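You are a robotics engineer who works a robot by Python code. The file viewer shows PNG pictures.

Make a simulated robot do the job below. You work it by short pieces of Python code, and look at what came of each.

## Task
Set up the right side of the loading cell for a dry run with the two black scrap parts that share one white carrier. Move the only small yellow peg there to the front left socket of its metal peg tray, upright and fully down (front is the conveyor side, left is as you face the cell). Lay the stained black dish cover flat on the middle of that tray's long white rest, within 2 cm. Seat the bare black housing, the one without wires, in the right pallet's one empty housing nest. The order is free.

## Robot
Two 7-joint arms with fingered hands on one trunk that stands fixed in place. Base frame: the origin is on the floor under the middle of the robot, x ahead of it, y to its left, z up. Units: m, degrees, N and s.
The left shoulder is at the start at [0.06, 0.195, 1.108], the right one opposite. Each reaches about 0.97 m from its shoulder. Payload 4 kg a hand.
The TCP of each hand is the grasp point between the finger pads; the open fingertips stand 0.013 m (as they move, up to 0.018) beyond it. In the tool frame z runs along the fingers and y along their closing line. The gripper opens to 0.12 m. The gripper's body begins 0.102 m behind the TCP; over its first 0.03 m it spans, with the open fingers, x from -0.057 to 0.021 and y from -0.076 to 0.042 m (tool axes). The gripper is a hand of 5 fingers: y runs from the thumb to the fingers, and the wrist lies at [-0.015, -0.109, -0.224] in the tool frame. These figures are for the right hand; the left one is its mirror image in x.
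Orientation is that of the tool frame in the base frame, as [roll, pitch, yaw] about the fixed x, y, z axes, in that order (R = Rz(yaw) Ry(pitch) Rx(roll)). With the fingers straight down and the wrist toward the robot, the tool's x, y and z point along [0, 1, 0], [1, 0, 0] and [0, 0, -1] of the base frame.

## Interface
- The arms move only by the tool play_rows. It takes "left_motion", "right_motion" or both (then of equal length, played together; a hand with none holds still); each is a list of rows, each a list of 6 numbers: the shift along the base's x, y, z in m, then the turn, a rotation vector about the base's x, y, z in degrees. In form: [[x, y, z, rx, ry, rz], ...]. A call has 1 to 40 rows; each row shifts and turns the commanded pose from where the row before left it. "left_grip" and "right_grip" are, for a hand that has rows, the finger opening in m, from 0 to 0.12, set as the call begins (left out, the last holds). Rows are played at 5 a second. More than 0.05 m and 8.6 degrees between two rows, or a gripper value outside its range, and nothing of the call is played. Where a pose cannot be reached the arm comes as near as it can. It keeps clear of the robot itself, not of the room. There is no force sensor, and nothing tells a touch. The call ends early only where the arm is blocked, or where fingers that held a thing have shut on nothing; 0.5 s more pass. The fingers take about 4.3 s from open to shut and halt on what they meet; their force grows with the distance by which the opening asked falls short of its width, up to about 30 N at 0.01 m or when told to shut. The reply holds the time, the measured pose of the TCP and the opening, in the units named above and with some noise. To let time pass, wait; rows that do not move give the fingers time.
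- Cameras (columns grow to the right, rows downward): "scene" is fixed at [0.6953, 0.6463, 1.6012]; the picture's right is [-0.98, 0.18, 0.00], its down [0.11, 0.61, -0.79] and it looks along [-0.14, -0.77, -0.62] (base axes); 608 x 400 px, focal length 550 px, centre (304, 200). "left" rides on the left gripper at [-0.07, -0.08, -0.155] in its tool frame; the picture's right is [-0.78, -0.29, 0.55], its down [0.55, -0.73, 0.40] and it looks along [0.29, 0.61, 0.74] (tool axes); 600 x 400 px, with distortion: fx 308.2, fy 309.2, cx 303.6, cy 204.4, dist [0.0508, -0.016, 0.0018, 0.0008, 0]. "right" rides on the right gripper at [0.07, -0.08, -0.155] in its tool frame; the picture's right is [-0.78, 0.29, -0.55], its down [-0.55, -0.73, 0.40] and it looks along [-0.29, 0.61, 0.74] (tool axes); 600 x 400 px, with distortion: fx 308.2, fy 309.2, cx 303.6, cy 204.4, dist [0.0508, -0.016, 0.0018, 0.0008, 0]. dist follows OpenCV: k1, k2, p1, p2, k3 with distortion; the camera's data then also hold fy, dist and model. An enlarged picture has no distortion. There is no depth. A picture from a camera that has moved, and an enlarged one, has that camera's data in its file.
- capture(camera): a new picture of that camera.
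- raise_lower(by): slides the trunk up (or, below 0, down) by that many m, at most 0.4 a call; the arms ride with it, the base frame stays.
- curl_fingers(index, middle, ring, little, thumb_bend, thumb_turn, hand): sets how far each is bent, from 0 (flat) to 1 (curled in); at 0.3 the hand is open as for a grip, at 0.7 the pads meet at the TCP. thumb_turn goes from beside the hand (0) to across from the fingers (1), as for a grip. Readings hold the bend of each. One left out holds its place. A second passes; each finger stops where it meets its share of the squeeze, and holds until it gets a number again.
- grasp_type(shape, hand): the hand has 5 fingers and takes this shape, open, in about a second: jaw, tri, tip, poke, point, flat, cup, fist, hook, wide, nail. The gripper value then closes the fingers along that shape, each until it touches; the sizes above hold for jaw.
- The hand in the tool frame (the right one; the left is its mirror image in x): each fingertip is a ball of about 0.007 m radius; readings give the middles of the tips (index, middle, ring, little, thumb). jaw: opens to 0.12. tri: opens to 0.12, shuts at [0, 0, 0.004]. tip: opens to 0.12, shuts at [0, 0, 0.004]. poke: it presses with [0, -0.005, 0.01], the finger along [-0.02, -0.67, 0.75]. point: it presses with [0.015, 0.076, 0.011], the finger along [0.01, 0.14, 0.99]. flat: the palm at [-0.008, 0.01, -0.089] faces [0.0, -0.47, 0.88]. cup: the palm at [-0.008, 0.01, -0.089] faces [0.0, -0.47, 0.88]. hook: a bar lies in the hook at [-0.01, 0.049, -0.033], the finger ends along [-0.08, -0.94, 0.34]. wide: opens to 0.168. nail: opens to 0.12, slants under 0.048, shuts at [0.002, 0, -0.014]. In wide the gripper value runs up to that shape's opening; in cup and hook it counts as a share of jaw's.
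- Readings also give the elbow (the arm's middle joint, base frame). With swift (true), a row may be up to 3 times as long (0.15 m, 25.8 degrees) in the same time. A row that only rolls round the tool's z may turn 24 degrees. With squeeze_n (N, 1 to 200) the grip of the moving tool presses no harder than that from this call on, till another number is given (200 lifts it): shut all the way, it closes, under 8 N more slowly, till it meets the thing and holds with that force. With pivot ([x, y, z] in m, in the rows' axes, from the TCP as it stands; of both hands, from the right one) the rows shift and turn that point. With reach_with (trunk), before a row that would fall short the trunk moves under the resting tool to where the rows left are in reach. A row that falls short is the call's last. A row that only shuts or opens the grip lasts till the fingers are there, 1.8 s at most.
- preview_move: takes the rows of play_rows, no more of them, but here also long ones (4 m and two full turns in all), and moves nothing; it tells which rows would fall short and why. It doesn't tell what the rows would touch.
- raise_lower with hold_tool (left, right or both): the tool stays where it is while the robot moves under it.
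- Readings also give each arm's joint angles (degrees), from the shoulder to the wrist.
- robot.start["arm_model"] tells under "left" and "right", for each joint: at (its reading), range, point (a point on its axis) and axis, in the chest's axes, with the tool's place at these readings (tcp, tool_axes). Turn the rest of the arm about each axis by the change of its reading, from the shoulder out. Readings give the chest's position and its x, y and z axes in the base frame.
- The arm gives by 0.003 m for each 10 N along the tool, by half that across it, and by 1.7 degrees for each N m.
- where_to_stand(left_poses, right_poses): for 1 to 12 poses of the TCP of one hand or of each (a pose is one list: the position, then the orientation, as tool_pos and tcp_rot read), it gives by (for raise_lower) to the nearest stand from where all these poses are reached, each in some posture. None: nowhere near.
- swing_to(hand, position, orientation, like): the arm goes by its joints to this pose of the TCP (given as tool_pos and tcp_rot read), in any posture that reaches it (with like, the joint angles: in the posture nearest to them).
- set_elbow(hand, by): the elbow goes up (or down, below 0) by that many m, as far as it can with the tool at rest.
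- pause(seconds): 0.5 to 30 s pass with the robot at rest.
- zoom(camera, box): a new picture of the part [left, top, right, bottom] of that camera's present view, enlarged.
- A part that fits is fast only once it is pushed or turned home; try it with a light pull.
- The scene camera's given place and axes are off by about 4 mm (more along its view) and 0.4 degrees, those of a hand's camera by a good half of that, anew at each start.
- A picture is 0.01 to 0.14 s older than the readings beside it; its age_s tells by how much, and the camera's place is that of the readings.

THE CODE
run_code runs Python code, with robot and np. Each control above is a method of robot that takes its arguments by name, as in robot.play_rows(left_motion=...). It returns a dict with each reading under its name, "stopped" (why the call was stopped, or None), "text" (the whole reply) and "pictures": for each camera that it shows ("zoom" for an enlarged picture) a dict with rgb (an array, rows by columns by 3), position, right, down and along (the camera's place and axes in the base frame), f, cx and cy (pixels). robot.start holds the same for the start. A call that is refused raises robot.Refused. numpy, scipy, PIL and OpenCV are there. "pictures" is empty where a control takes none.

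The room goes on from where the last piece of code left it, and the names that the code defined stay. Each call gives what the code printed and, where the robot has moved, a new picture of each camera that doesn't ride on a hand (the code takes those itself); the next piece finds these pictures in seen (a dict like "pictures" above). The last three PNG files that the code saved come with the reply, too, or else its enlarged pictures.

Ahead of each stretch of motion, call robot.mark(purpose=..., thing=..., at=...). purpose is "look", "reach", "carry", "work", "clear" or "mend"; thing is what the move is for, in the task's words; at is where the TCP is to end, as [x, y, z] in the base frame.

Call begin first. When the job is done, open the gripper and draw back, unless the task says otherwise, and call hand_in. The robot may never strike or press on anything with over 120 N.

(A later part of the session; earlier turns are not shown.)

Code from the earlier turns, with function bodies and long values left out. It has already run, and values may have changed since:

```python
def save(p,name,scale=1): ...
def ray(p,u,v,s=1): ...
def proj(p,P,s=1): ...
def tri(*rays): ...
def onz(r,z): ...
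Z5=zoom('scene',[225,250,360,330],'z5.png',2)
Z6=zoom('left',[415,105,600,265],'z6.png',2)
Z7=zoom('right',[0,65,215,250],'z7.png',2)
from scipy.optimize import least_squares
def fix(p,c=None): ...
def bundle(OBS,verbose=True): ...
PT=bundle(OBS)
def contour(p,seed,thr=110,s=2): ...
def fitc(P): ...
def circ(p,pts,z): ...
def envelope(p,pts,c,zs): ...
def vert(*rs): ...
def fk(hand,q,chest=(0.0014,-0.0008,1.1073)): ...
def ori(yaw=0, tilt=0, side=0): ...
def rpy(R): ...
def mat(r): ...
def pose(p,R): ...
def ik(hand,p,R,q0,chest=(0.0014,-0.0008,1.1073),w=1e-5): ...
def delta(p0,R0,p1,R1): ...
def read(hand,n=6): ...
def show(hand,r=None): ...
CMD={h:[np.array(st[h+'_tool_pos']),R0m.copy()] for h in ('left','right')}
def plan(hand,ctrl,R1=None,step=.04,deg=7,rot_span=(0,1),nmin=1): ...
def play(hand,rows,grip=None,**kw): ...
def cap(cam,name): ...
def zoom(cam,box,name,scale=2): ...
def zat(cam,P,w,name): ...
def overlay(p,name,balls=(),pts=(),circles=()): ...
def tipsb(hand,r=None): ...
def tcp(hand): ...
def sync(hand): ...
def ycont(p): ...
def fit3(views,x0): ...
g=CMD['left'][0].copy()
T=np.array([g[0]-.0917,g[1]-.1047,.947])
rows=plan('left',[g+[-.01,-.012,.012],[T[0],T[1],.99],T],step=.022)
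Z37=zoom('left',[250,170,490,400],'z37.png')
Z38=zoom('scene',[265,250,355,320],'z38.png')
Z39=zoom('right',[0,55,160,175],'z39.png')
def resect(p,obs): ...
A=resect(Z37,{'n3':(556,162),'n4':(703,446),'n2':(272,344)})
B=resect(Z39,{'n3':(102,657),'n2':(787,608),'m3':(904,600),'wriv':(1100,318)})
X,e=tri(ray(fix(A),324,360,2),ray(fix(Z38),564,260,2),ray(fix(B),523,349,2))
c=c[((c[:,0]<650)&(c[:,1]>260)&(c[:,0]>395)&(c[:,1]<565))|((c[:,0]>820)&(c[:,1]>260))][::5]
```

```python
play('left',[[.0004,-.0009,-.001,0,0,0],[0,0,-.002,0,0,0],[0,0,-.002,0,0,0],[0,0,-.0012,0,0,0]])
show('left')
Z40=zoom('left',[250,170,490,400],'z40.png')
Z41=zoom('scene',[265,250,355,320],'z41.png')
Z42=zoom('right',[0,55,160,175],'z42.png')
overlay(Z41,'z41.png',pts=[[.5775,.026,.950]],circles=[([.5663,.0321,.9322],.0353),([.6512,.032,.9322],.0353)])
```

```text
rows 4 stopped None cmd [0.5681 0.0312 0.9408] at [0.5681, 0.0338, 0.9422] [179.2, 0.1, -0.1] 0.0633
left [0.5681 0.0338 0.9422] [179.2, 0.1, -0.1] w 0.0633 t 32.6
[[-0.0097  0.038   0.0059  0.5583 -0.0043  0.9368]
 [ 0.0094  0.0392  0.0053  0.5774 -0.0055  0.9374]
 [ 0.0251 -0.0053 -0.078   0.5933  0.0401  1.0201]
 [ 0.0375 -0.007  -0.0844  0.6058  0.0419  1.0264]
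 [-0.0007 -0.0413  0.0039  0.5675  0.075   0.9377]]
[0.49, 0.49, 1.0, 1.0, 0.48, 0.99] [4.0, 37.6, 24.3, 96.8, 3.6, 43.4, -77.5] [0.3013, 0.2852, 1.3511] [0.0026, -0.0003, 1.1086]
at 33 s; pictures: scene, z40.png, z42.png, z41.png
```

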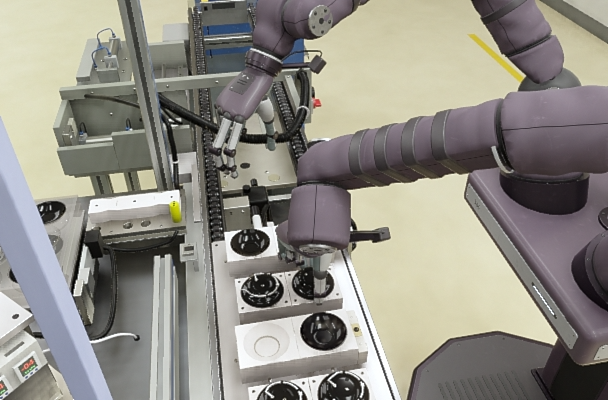

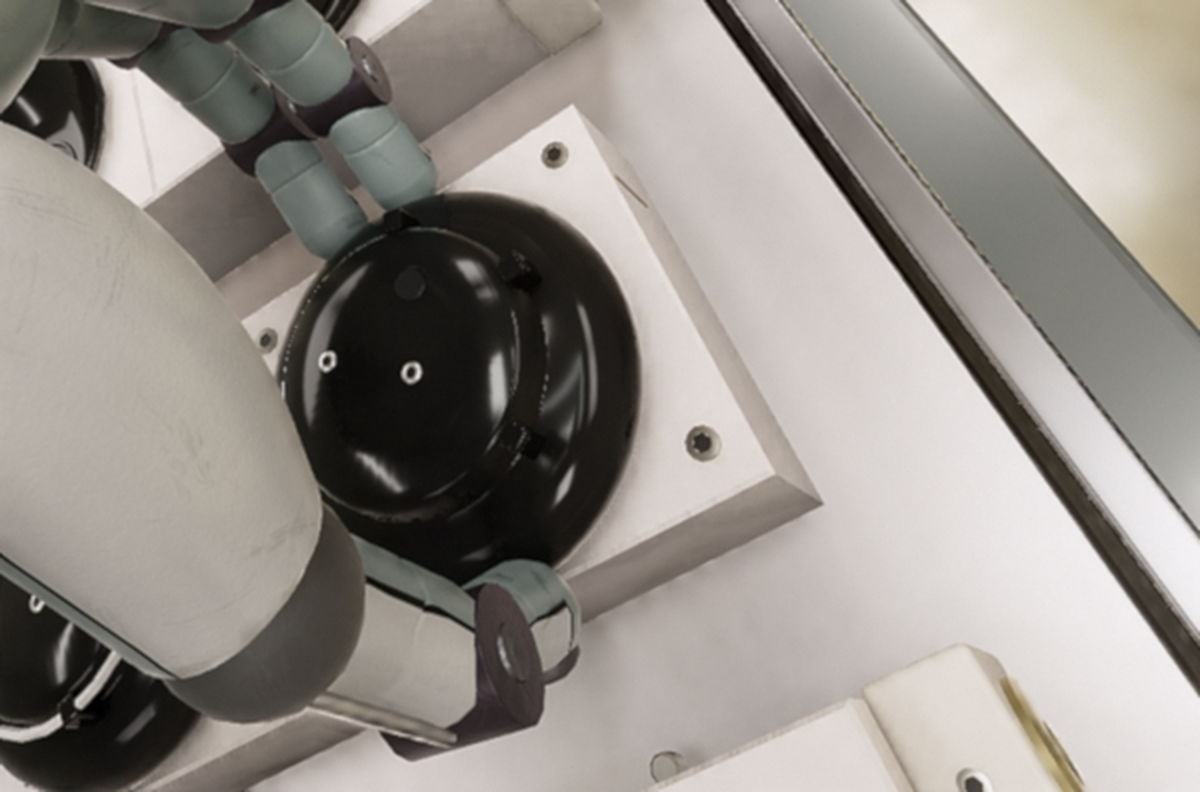

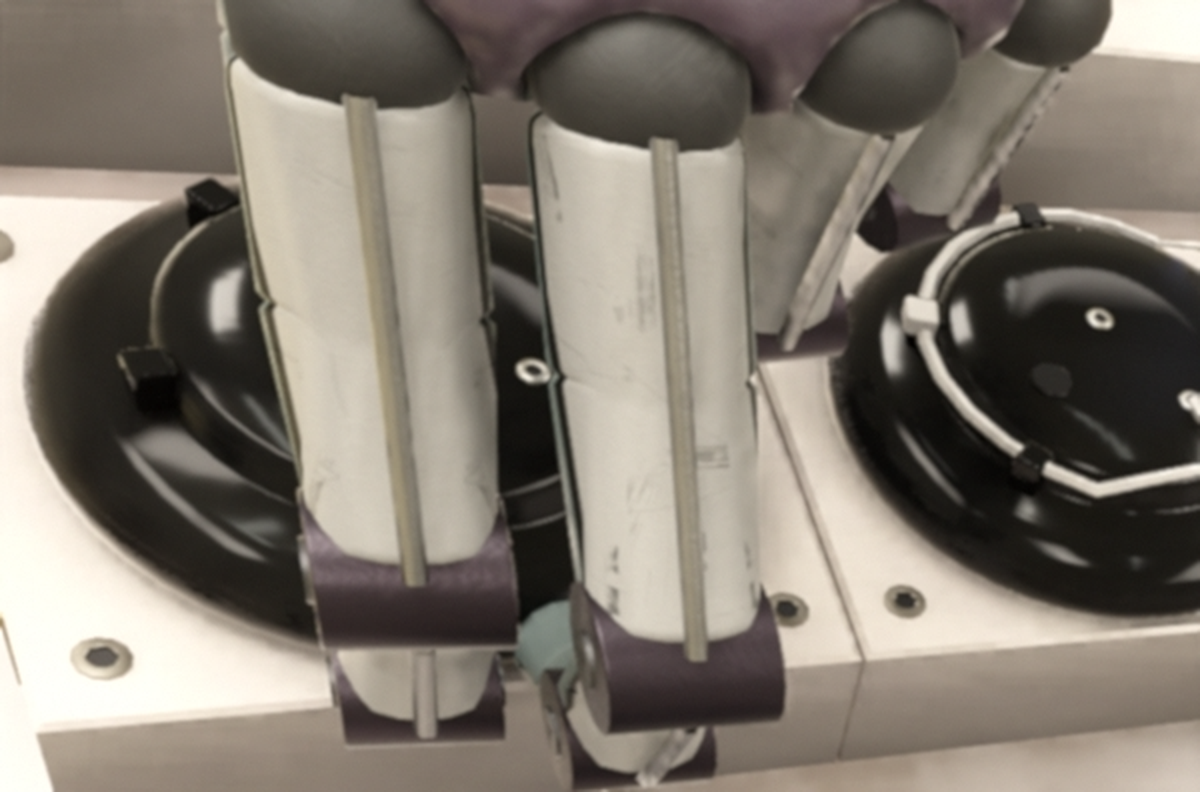

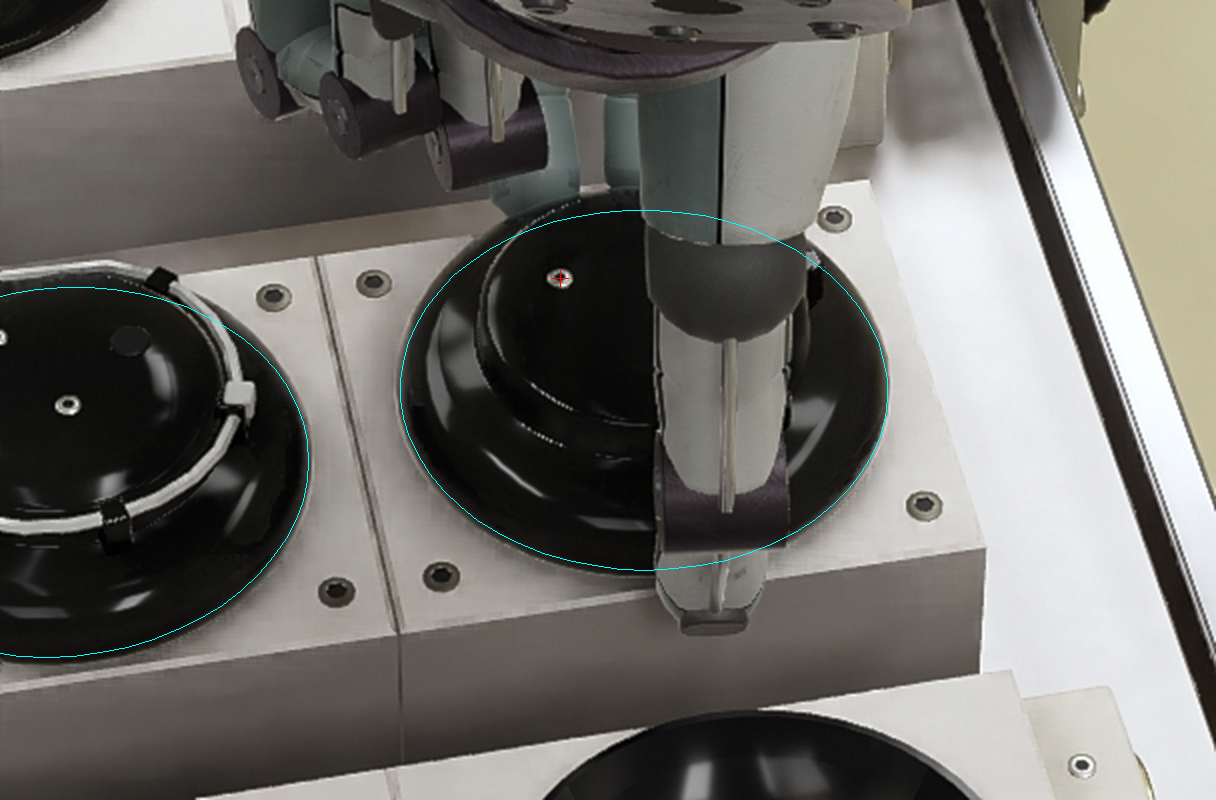

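```python
A=resect(Z40,{'n3':(554,154),'n4':(702,443),'n2':(267,340)})
B=resect(Z42,{'n3':(102,657),'n2':(787,608),'m3':(904,600),'wriv':(1100,318)})
X,e=tri(ray(fix(A),327,361,2),ray(fix(Z41),560,278,2),ray(fix(B),532,370,2))
print(X,e,'centre',X-(PT['riv2']-[.658,.1368,0]))
print('neighbour riv2',tri(ray(fix(Z5),281,306,2),ray(fix(Z6),471,132,2),ray(fix(Z7),424,178,2)))
print('riv1 xy at z',[onz(ray(fix(A),411,372,2),z) for z in (.950,.951)])
print('clip2',tri(ray(fix(A),515,264,2),ray(fix(B),145,360,2)),PT['clip2'])
print('clip3',tri(ray(fix(A),513,436,2),ray(fix(B),208,192,2)),PT['clip3'])
```

```text
shift [-0.0007 -0.0023  0.0002] [ 0.4  0.3 -0.7 -1.   0.5 -0.4]
shift [-0.0001 -0.0013  0.0007] [-1.2  1.   0.1 -0.   1.5 -0.2  0.3 -0.6]
[0.5778 0.0271 0.9515] [0.0003 0.0001 0.0002] centre [ 0.5666  0.033  -0.0069]
neighbour riv2 (array([0.6588, 0.0221, 0.95  ]), array([0.0001, 0.0002, 0.0001]))
riv1 xy at z [array([0.5647, 0.036 , 0.95  ]), array([0.5642, 0.0365, 0.951 ])]
clip2 (array([0.5415, 0.0294, 0.9503]), array([0.0004, 0.0004])) [0.6334 0.1332 0.9573]
clip3 (array([0.5522, 0.0536, 0.9501]), array([0.0002, 0.0002])) [0.6438 0.1566 0.9563]
at 33 s; pictures: none, as the robot has not moved
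```

```python
g=CMD['left'][0].copy();W=[.47,.30,1.09]
rows=np.r_[np.zeros((4,6)),plan('left',[g+[0,0,.05],g+[-.01,.03,.12],W],ori(-30),step=.04,rot_span=(.15,1))]
print(robot.preview_move(left_motion=rows.tolist())['text'])
robot.mark(purpose='clear',thing='bare black housing',at=W)
play('left',rows,grip=.085)
show('left')
Z43=zoom('scene',[225,250,360,330],'z43.png')
Z44=zoom('right',[0,55,210,175],'z44.png')
Z45=zat('left',[.59,.06,.94],150,'z45.png')
```

```text
every row is in reach
left fingertips at the last pose, as now bent (base frame): [[0.498, 0.275, 1.085], [0.507, 0.29, 1.085], [0.476, 0.326, 1.168], [0.482, 0.338, 1.174], [0.433, 0.321, 1.086]]
rows 18 stopped None cmd [0.47 0.3  1.09] at [0.4707, 0.3021, 1.0914] [179.6, 0.2, 60.1] 0.0872
left [0.4707 0.3021 1.0914] [179.6, 0.2, 60.1] w 0.0872 t 37.4
[[-0.0095  0.0497  0.0052  0.5091  0.2691  1.0866]
 [ 0.0091  0.0499  0.0041  0.5185  0.2851  1.0876]
 [ 0.0241 -0.0101 -0.0667  0.4737  0.3285  1.1579]
 [ 0.0374 -0.011  -0.0739  0.4795  0.3405  1.1651]
 [-0.0009 -0.0503  0.0049  0.4267  0.3264  1.0862]]
[0.41, 0.41, 0.95, 0.96, 0.41, 0.99] [15.4, -8.0, 9.3, 119.0, 8.5, 37.6, -46.7] [0.0501, 0.3052, 1.4457] [0.0011, 0.0003, 1.1082]
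at 37 s; pictures: scene, z43.png, z44.png, z45.png
```

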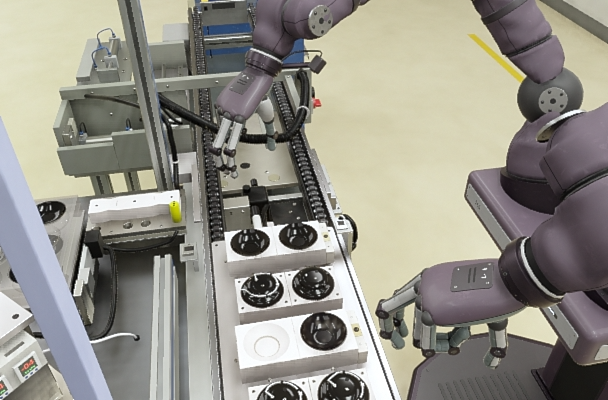

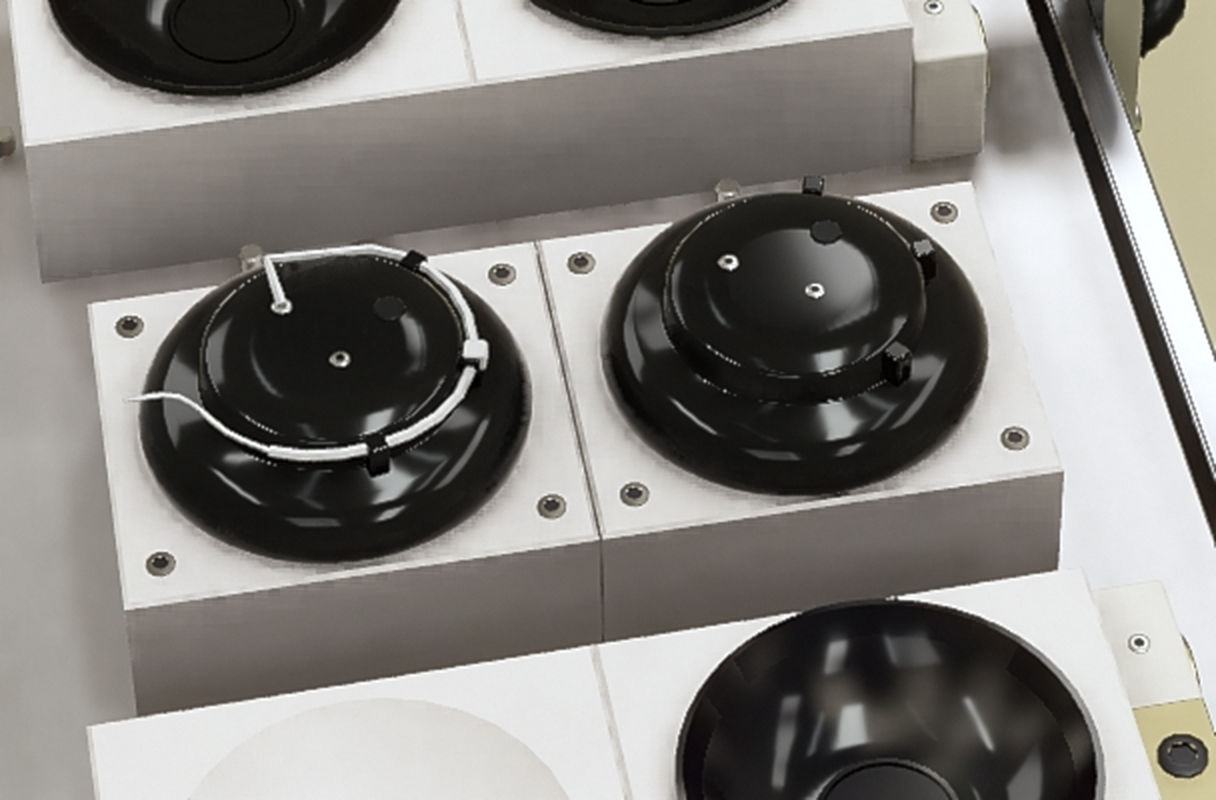

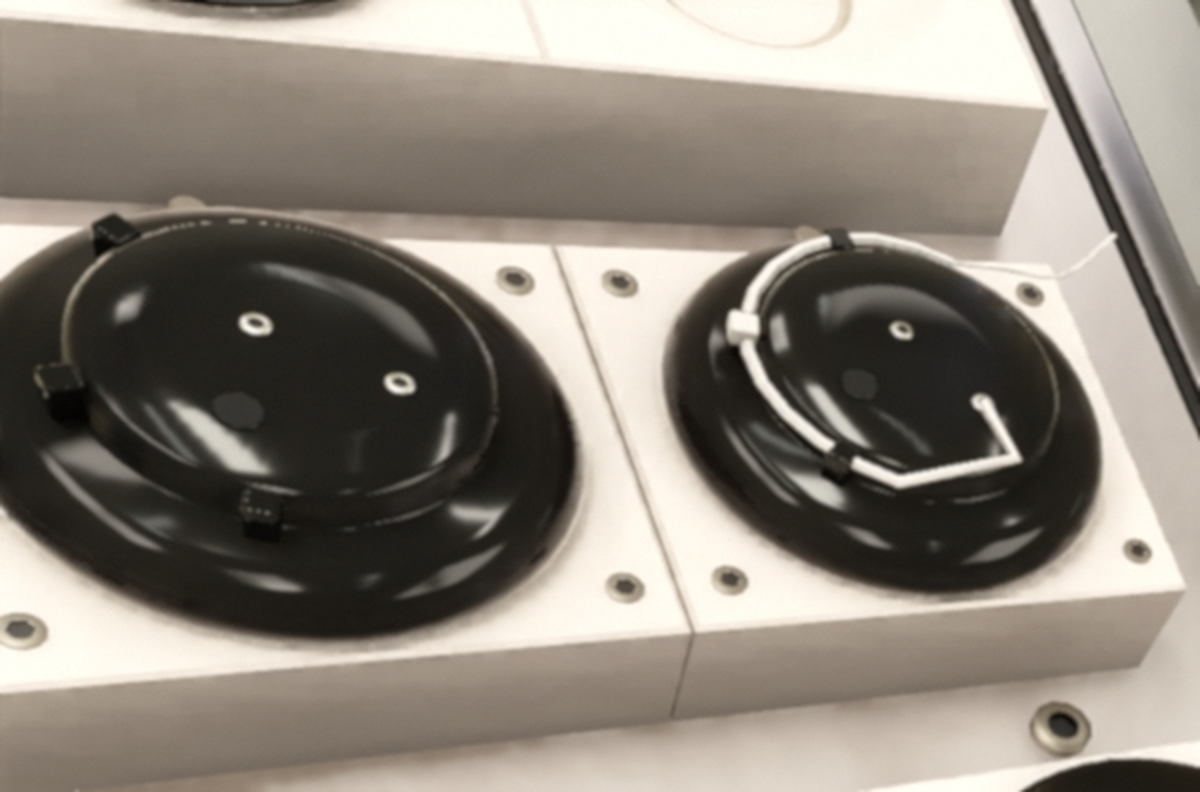

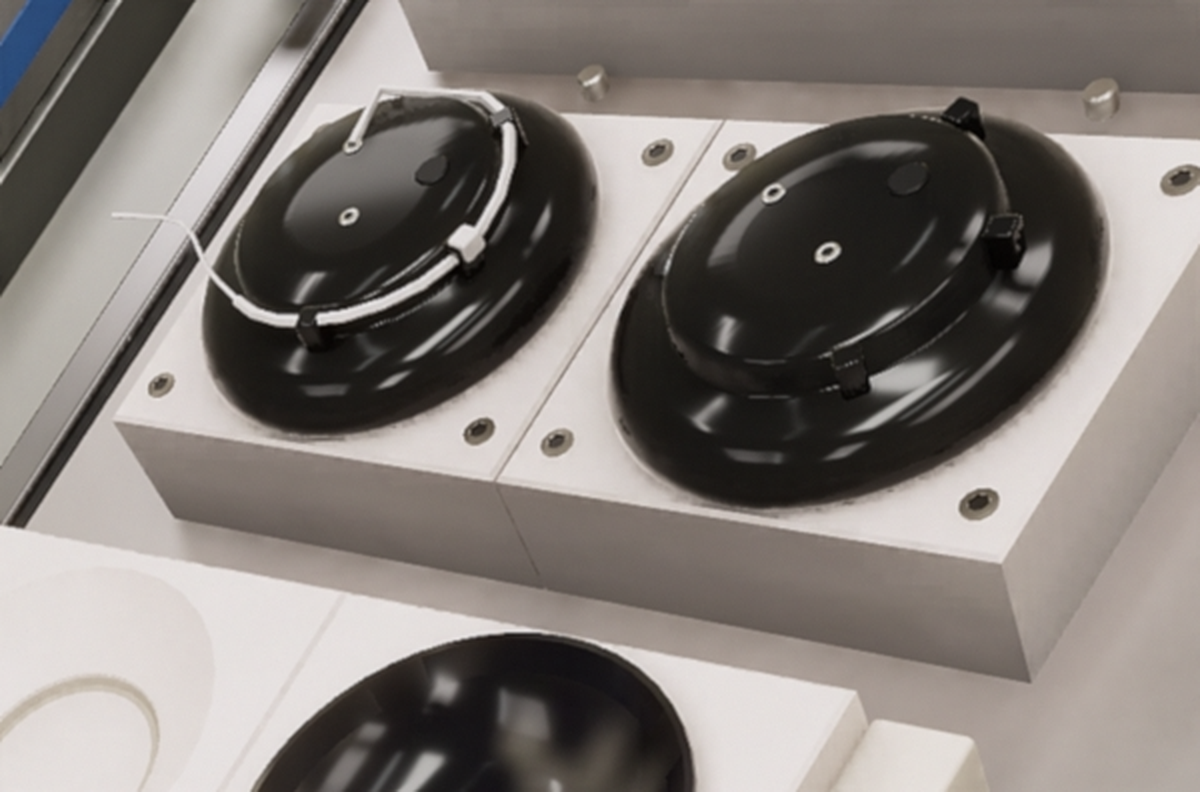

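```python
A=resect(Z45,{'n1':(557,441),'n4':(979,502),'n2':(739,156),'n3':(1181,180),'m1':(161,384),'m4':(479,430),'m3':(657,152),'wriv':(349,216)})
B=resect(Z44,{'n3':(20,630),'n2':(624,587),'m3':(729,579),'wriv':(901,329),'n1':(514,279),'m4':(619,282)})
for k,(a,b,c) in {'riv1':((827,252),(255,324),(814,290)),'riv2':((773,193),(399,383),(728,262)),'button':((908,177),(238,409),(825,231)),'clip1':((961,106),(258,500),(814,183)),'clip2':((1005,223),(58,377),(922,247)),'clip3':((848,356),(113,229),(896,353))}.items():
    X,e=tri(ray(fix(A),*a,2),ray(fix(B),*b,2),ray(fix(Z43),*c,2));print(k,X,e,X-PT[k])
Z46=zoom('scene',[290,305,360,357],'z46.png')
overlay(Z46,'z46.png',circles=[([.5713,.1367,.9417],.0356)])
Z47=zat('left',[.5713,.1367,.94],100,'z47.png')
```

```text
shift [ 0.001  -0.0012  0.0014] [ 0.3  0.6 -0.1  0.1 -1.  -0.4 -0.4 -1.8  0.5  0.6  0.4  0.  -0.3 -0.6  0.3  0.8]
shift [-0.     -0.0013  0.0008] [-1.5  1.1  0.8 -0.5  0.4  0.2  0.6  0.6  0.3 -0.5  0.3 -0.8]
riv1 [0.5636 0.0366 0.9503] [0.0001 0.0001 0.0001] [-0.0917 -0.1043 -0.0082]
riv2 [0.5776 0.0267 0.9503] [0.0001 0.     0.0001] [-0.0916 -0.1041 -0.0081]
button [0.5587 0.0226 0.9504] [0.0002 0.0001 0.0001] [-0.0915 -0.1043 -0.008 ]
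clip1 [0.5579 0.009  0.9495] [0.0002 0.0001 0.0002] [-0.0914 -0.104  -0.0076]
clip2 [0.5417 0.0286 0.9493] [0.0003 0.0002 0.0003] [-0.0917 -0.1045 -0.0081]
clip3 [0.5519 0.053  0.9488] [0.0002 0.0001 0.0002] [-0.0918 -0.1036 -0.0074]
at 37 s; pictures: z46.png, z47.png
```

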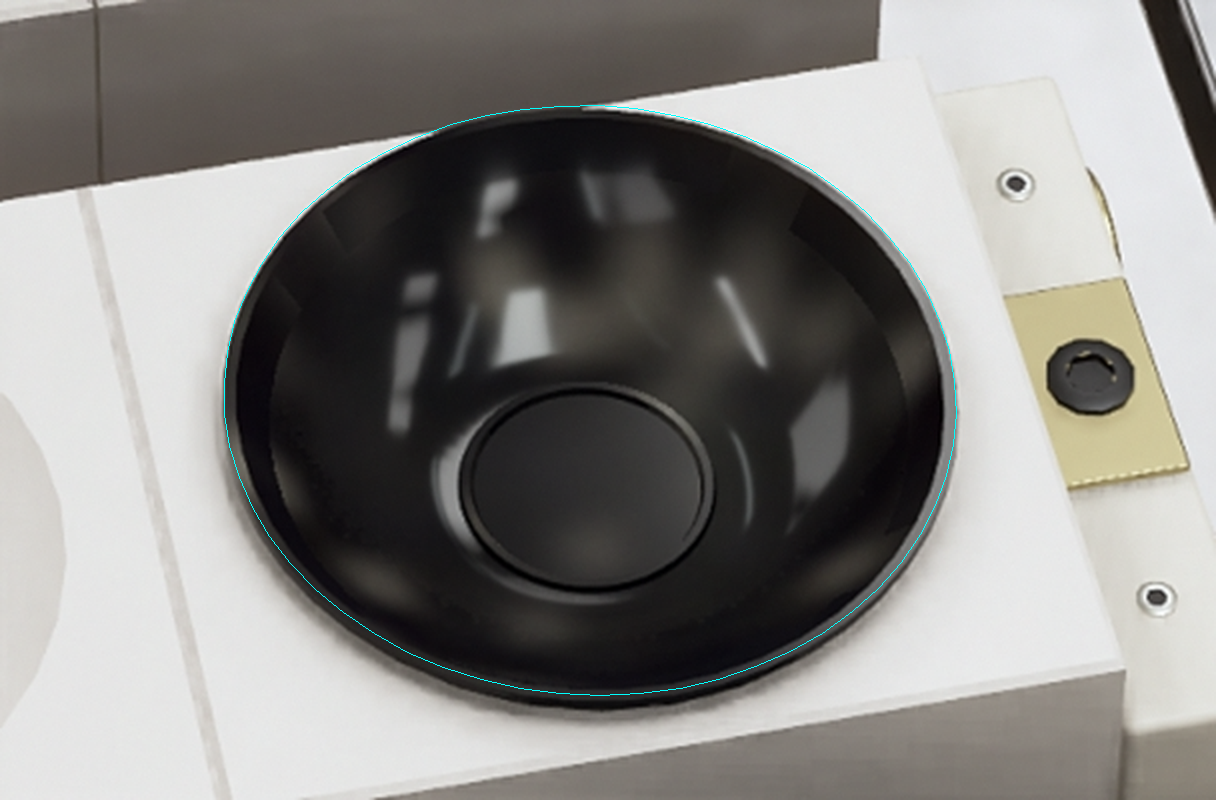

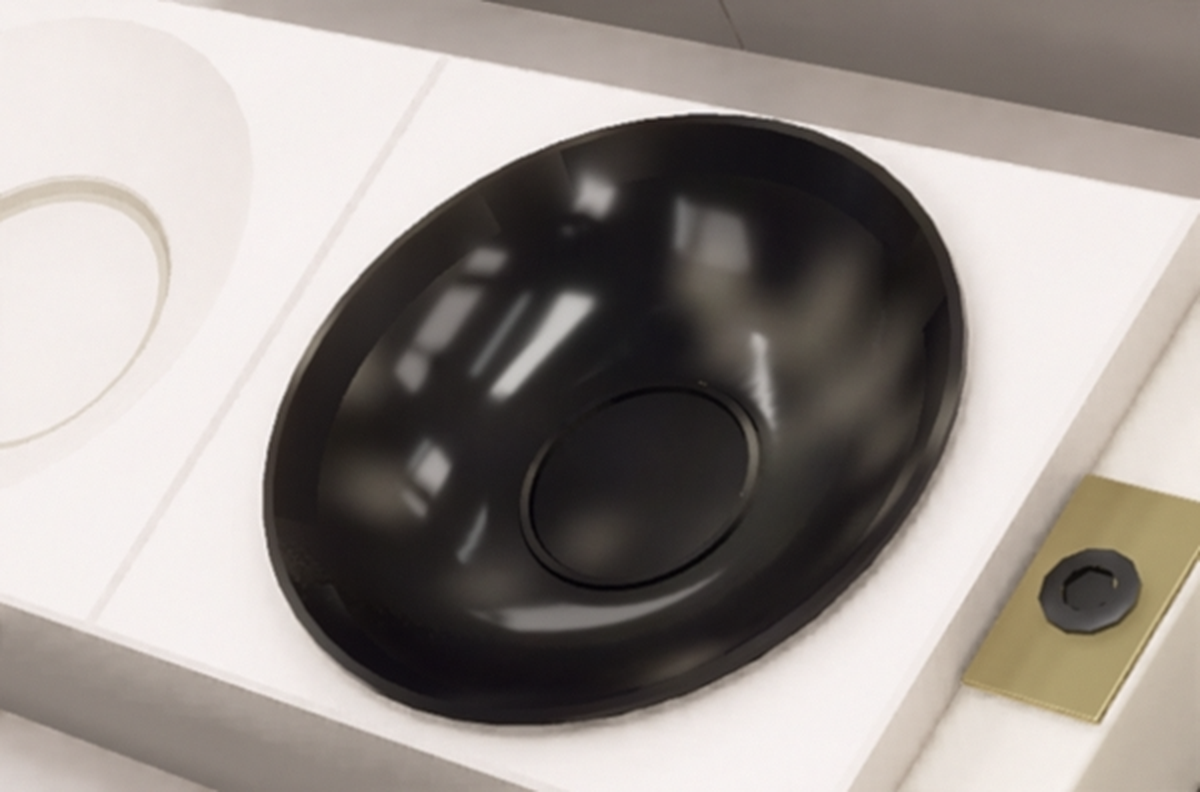

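```python
H=[.573,.137,.975]
rows=plan('right',[[.578,.125,1.07],H],ori(90,.6),rot_span=(0,.9),step=.035)
pv=robot.preview_move(right_motion=rows.tolist())['text'];print(pv)
if pv.startswith('every'):
    robot.mark(purpose='reach',thing='stained black dish cover',at=[.572,.137,.948])
    play('right',rows,grip=.082)
    show('right')
    Z48=zoom('right',[110,170,350,400],'z48.png')
    overlay(Z48,'z48.png',tipsb('right')[[0,1,4]],[PT['cscrew']],circles=[([.5713,.1373,.9417],.0356)])
    Z49=zoom('scene',[275,280,375,360],'z49.png')
    overlay(Z49,'z49.png',tipsb('right')[[0,1,4]])
    Z50=zat('left',[.5713,.1367,.955],140,'z50.png')
    overlay(Z50,'z50.png',tipsb('right')[[0,1,4]],[PT['cscrew']],circles=[([.5713,.1373,.9417],.0356)])
```

```text
every row is in reach
right fingertips at the last pose, as now bent (base frame): [[0.562, 0.189, 0.971], [0.579, 0.189, 0.971], [0.595, 0.127, 1.041], [0.608, 0.126, 1.048], [0.571, 0.084, 0.971]]
rows 14 stopped None cmd [0.573 0.137 0.975] at [0.5725, 0.1388, 0.9769] [179.6, -0.2, 180.0] 0.0832
right [0.5725 0.1388 0.9769] [179.6, -0.2, 180.0] w 0.0832 t 40.8
[[ 0.0093  0.0483  0.0054  0.5632  0.1871  0.9719]
 [-0.0074  0.0483  0.0054  0.5799  0.1871  0.9718]
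 [-0.0244 -0.0097 -0.0661  0.5971  0.1286  1.0428]
 [-0.037  -0.01   -0.0724  0.6098  0.1283  1.0491]
 [ 0.0001 -0.049   0.0032  0.5724  0.0898  0.9734]]
[0.43, 0.43, 0.95, 0.96, 0.42, 0.99] [3.8, 54.5, 51.5, 91.1, -36.5, 43.9, -34.9] [0.3633, -0.2476, 1.2853] [0.0017, 0.0002, 1.1073]
at 41 s; pictures: scene, z48.png, z49.png, z50.png
```

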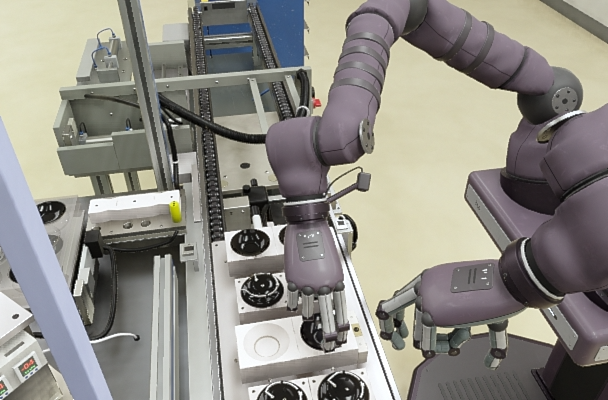

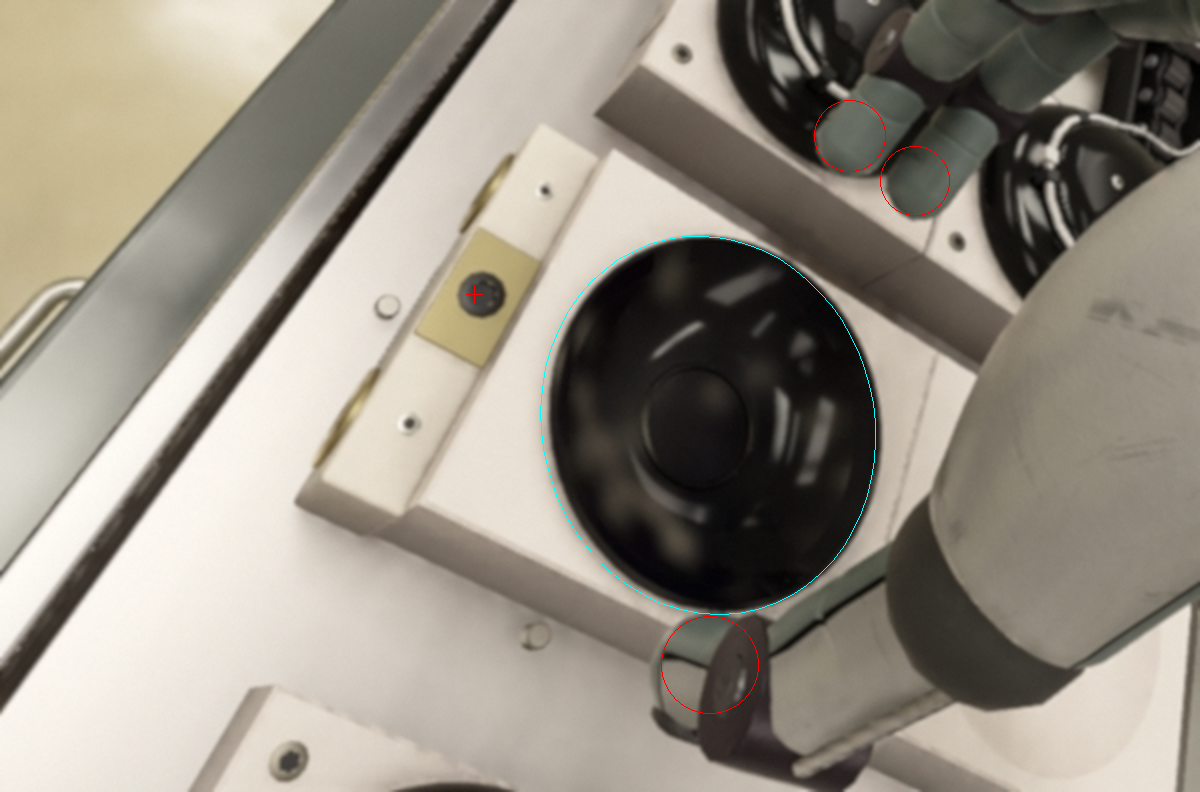

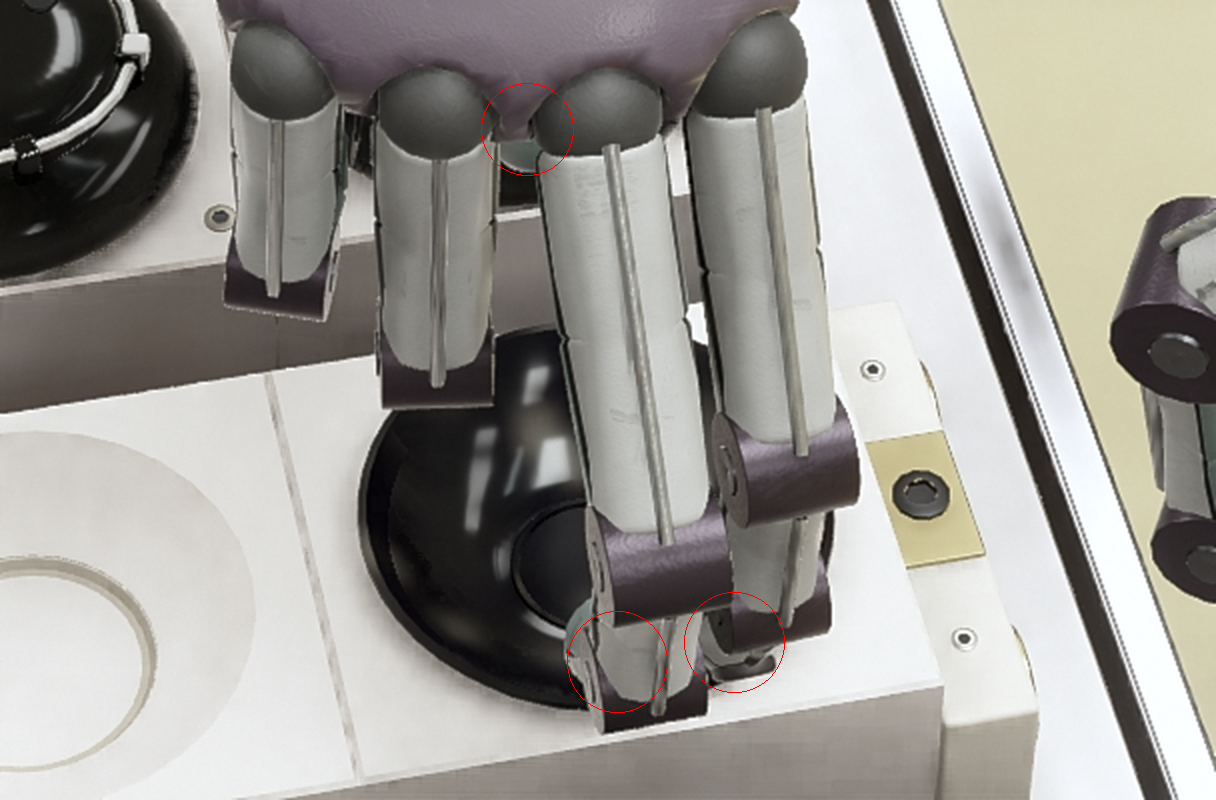

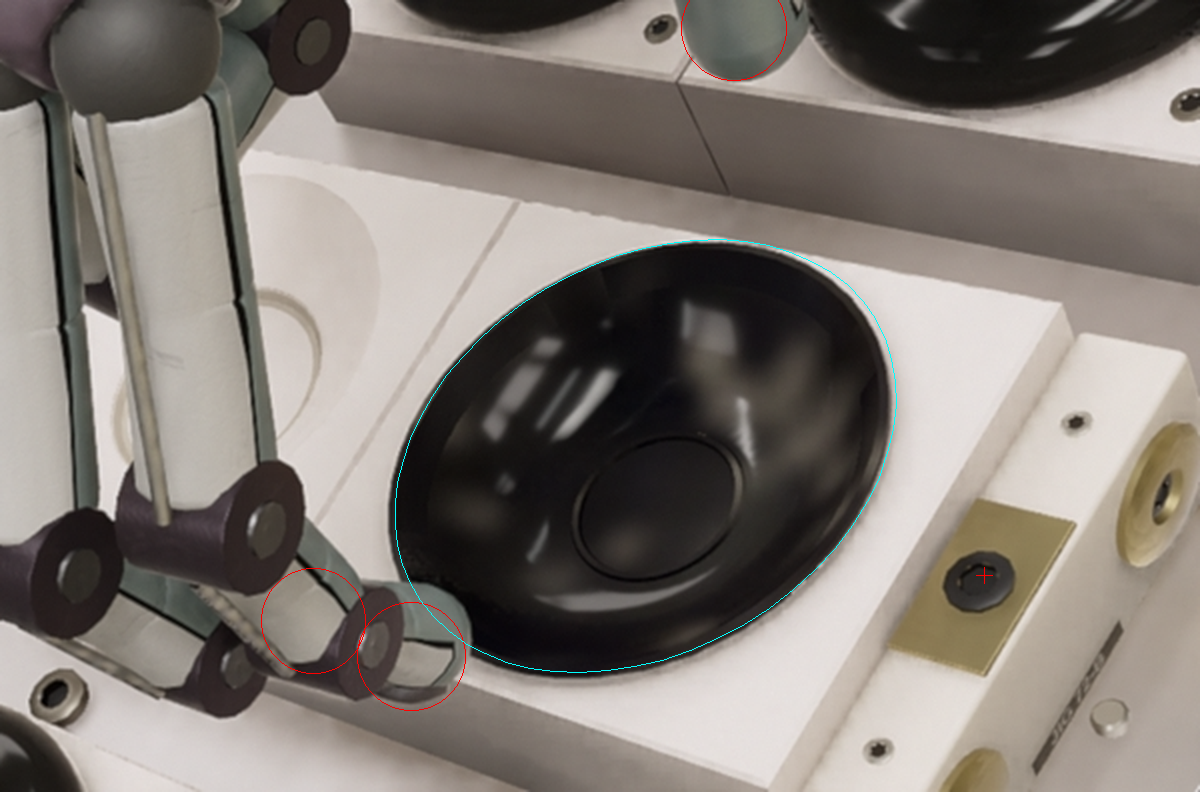

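```python
G=[.573,.136,.9468]
play('right',plan('right',[G],ori(90,1.1),step=.010),grip=.078)
play('right',[[0]*6],grip=0,squeeze_n=8)
show('right')
Z51=zoom('right',[110,170,350,400],'z51.png')
Z52=zoom('scene',[275,295,375,375],'z52.png')
Z53=zat('left',[.5713,.1367,.955],140,'z53.png')
```

```text
rows 4 stopped None cmd [0.573  0.136  0.9468] at [0.5724, 0.1368, 0.9467] [179.2, -0.3, -179.9] 0.0778
rows 1 stopped None cmd [0.573  0.136  0.9468] at [0.5726, 0.1373, 0.9495] [178.9, -0.1, 179.9] 0.0668
right [0.5726 0.1373 0.9495] [178.9, -0.1, 179.9] w 0.0668 t 43.3
[[ 0.0081  0.0401  0.0057  0.5646  0.1775  0.9446]
 [-0.0081  0.0413  0.0049  0.5808  0.1787  0.9454]
 [-0.0244 -0.0089 -0.0727  0.5971  0.127   1.022 ]
 [-0.036  -0.0094 -0.0791  0.6087  0.1263  1.0283]
 [ 0.0017 -0.0396  0.0041  0.5708  0.0978  0.9446]]
[0.48, 0.47, 0.99, 0.99, 0.48, 1.0] [4.5, 56.1, 49.7, 92.8, -37.4, 40.4, -35.7] [0.3675, -0.2514, 1.2777] [0.0014, 0.0001, 1.1073]
at 43 s; pictures: scene, z51.png, z52.png, z53.png
```

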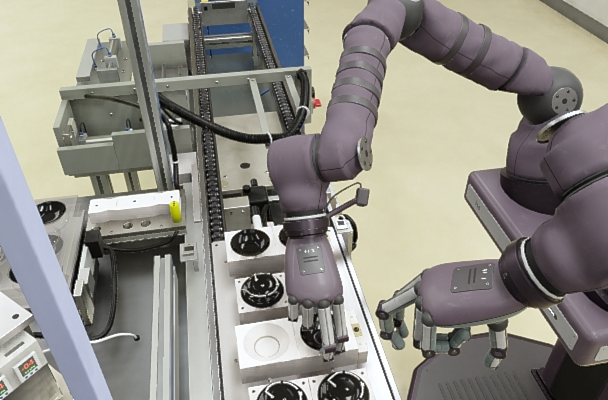

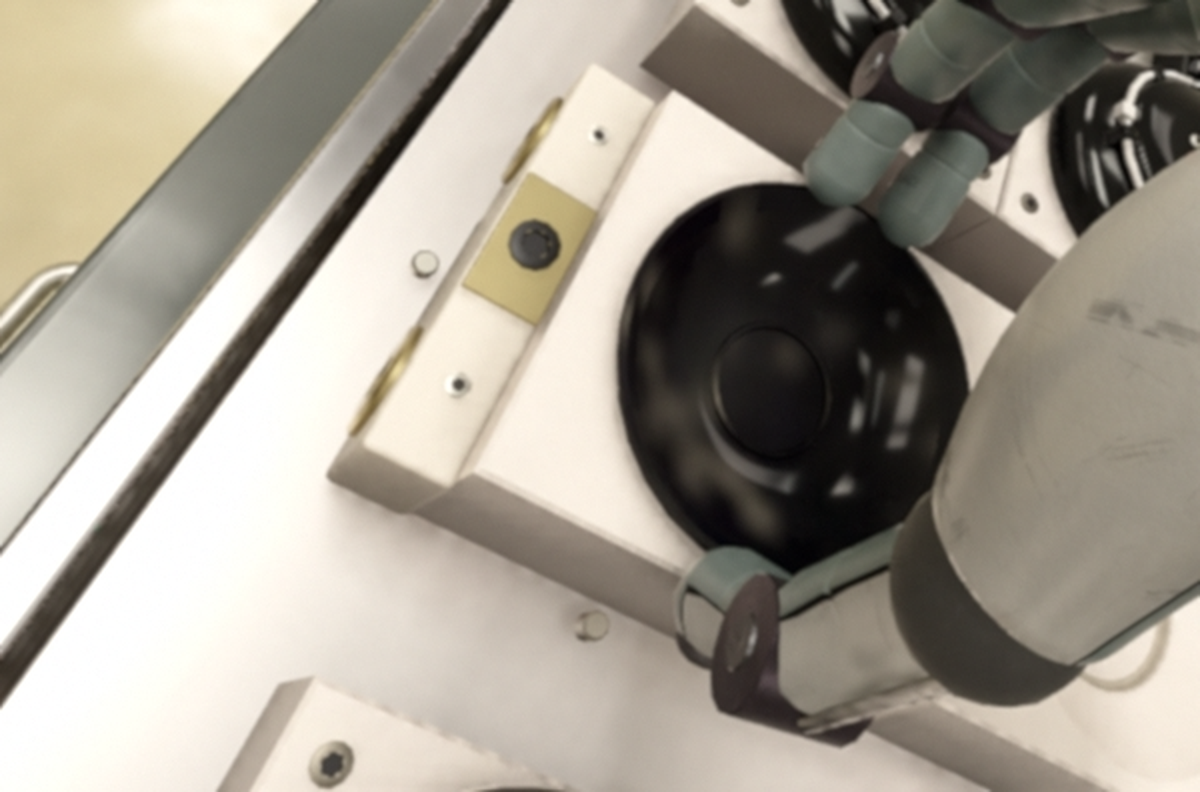

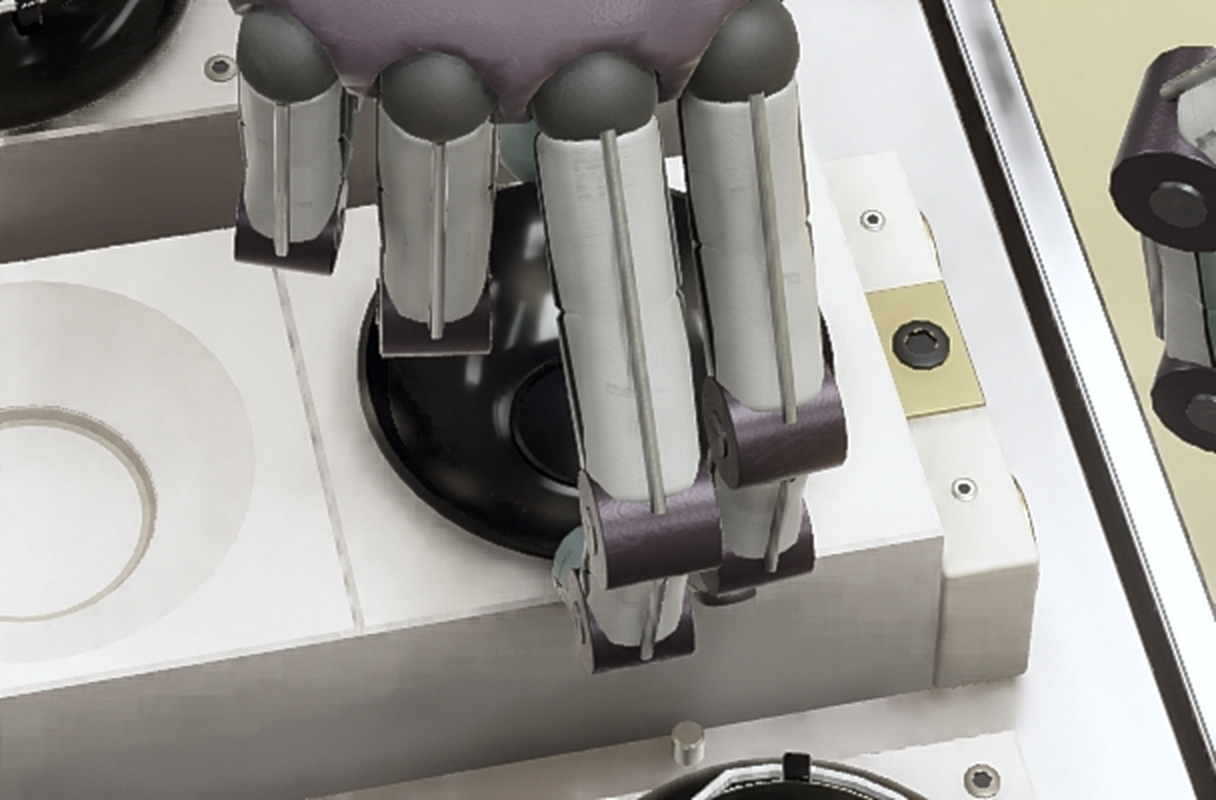

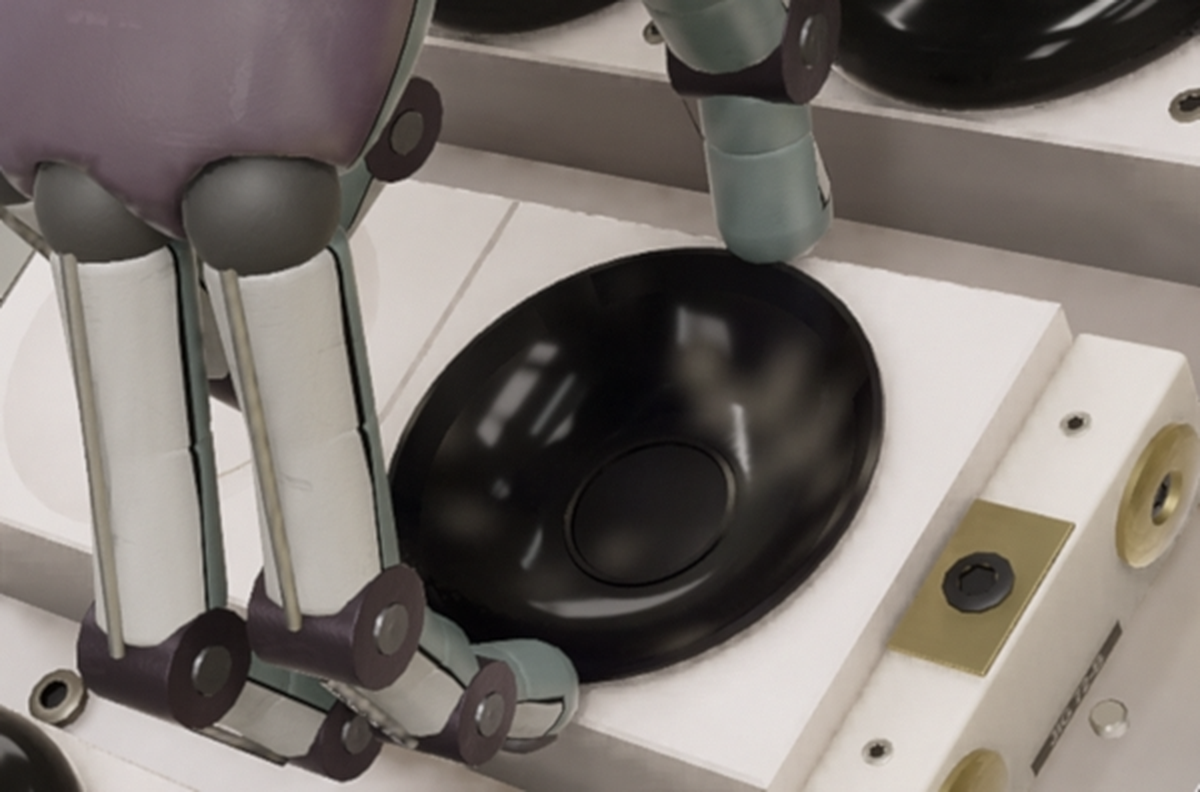

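```python
robot.mark(purpose='carry',thing='stained black dish cover',at=[.864,-.228,.972])
play('right',[[0,0,d,0,0,0] for d in (.002,.003,.004,.005,.004,.003)])
show('right')
Z54=zoom('right',[110,170,350,400],'z54.png')
Z55=zoom('scene',[275,295,375,375],'z55.png')
Z56=zat('left',[.5713,.1367,.955],140,'z56.png')
```

```text
rows 6 stopped stopped in row 6 (right hand): the held thing left the tool; the commanded pose is now the measured one cmd [0.573  0.136  0.9678] at [0.5706, 0.1374, 0.9662] [179.2, -0.2, 180.0] 0.05
time_s: 44.7
left_tool_pos: [0.47, 0.3019, 1.0907]
left_tcp_rot: [179.7, 0.2, 60.2]
left_gripper_width: 0.0872
left_shape: tri
left_bend: [0.41, 0.41, 0.95, 0.96, 0.41, 0.99]
left_fingertips: [[-0.0095, 0.0497, 0.0052], [0.0091, 0.0499, 0.0041], [0.0241, -0.0101, -0.0667], [0.0374, -0.011, -0.0739], [-0.0009, -0.0503, 0.0049]]
left_joint angles: [15.4, -8.1, 9.4, 118.9, 8.3, 37.9, -46.5]
left_elbow: [0.0488, 0.3042, 1.4408]
right_tool_pos: [0.5706, 0.1374, 0.9662]
right_tcp_rot: [179.2, -0.2, 180.0]
right_gripper_width: 0.05
right_shape: tri
right_bend: [0.55, 0.55, 1.0, 1.0, 0.56, 1.0]
right_fingertips: [[0.008, 0.0306, 0.0047], [-0.0091, 0.0297, 0.0026], [-0.0237, -0.007, -0.0762], [-0.036, -0.0077, -0.0824], [0.0013, -0.026, 0.0031]]
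right_joint angles: [4.2, 54.7, 50.7, 92.4, -36.5, 42.0, -35.3]
right_elbow: [0.3649, -0.249, 1.2835]
right joints allow a turn about the tool's z of: [140.0, -90.0]
trunk travel left (down, up): [-0.529, 0.061]
chest position: [0.0017, 0.0002, 1.1073]
chest axes: [[1.0, 0.0, -0.0018], [0.0, 1.0, -0.0008], [0.0018, 0.0008, 1.0]]
stopped in row 6 (right hand): the held thing left the tool; the commanded pose is now the measured one
right [0.5706 0.1374 0.9662] [179.2, -0.2, 180.0] w 0.05 t 44.7
[[ 0.008   0.0306  0.0047  0.5626  0.1681  0.962 ]
 [-0.0091  0.0297  0.0026  0.5797  0.1671  0.964 ]
 [-0.0237 -0.007  -0.0762  0.5946  0.1293  1.0422]
 [-0.036  -0.0077 -0.0824  0.6069  0.1286  1.0484]
 [ 0.0013 -0.026   0.0031  0.5693  0.1114  0.9627]]
[0.55, 0.55, 1.0, 1.0, 0.56, 1.0] [4.2, 54.7, 50.7, 92.4, -36.5, 42.0, -35.3] [0.3649, -0.249, 1.2835] [0.0017, 0.0002, 1.1073]
at 46 s; pictures: scene, z54.png, z55.png, z56.png
```

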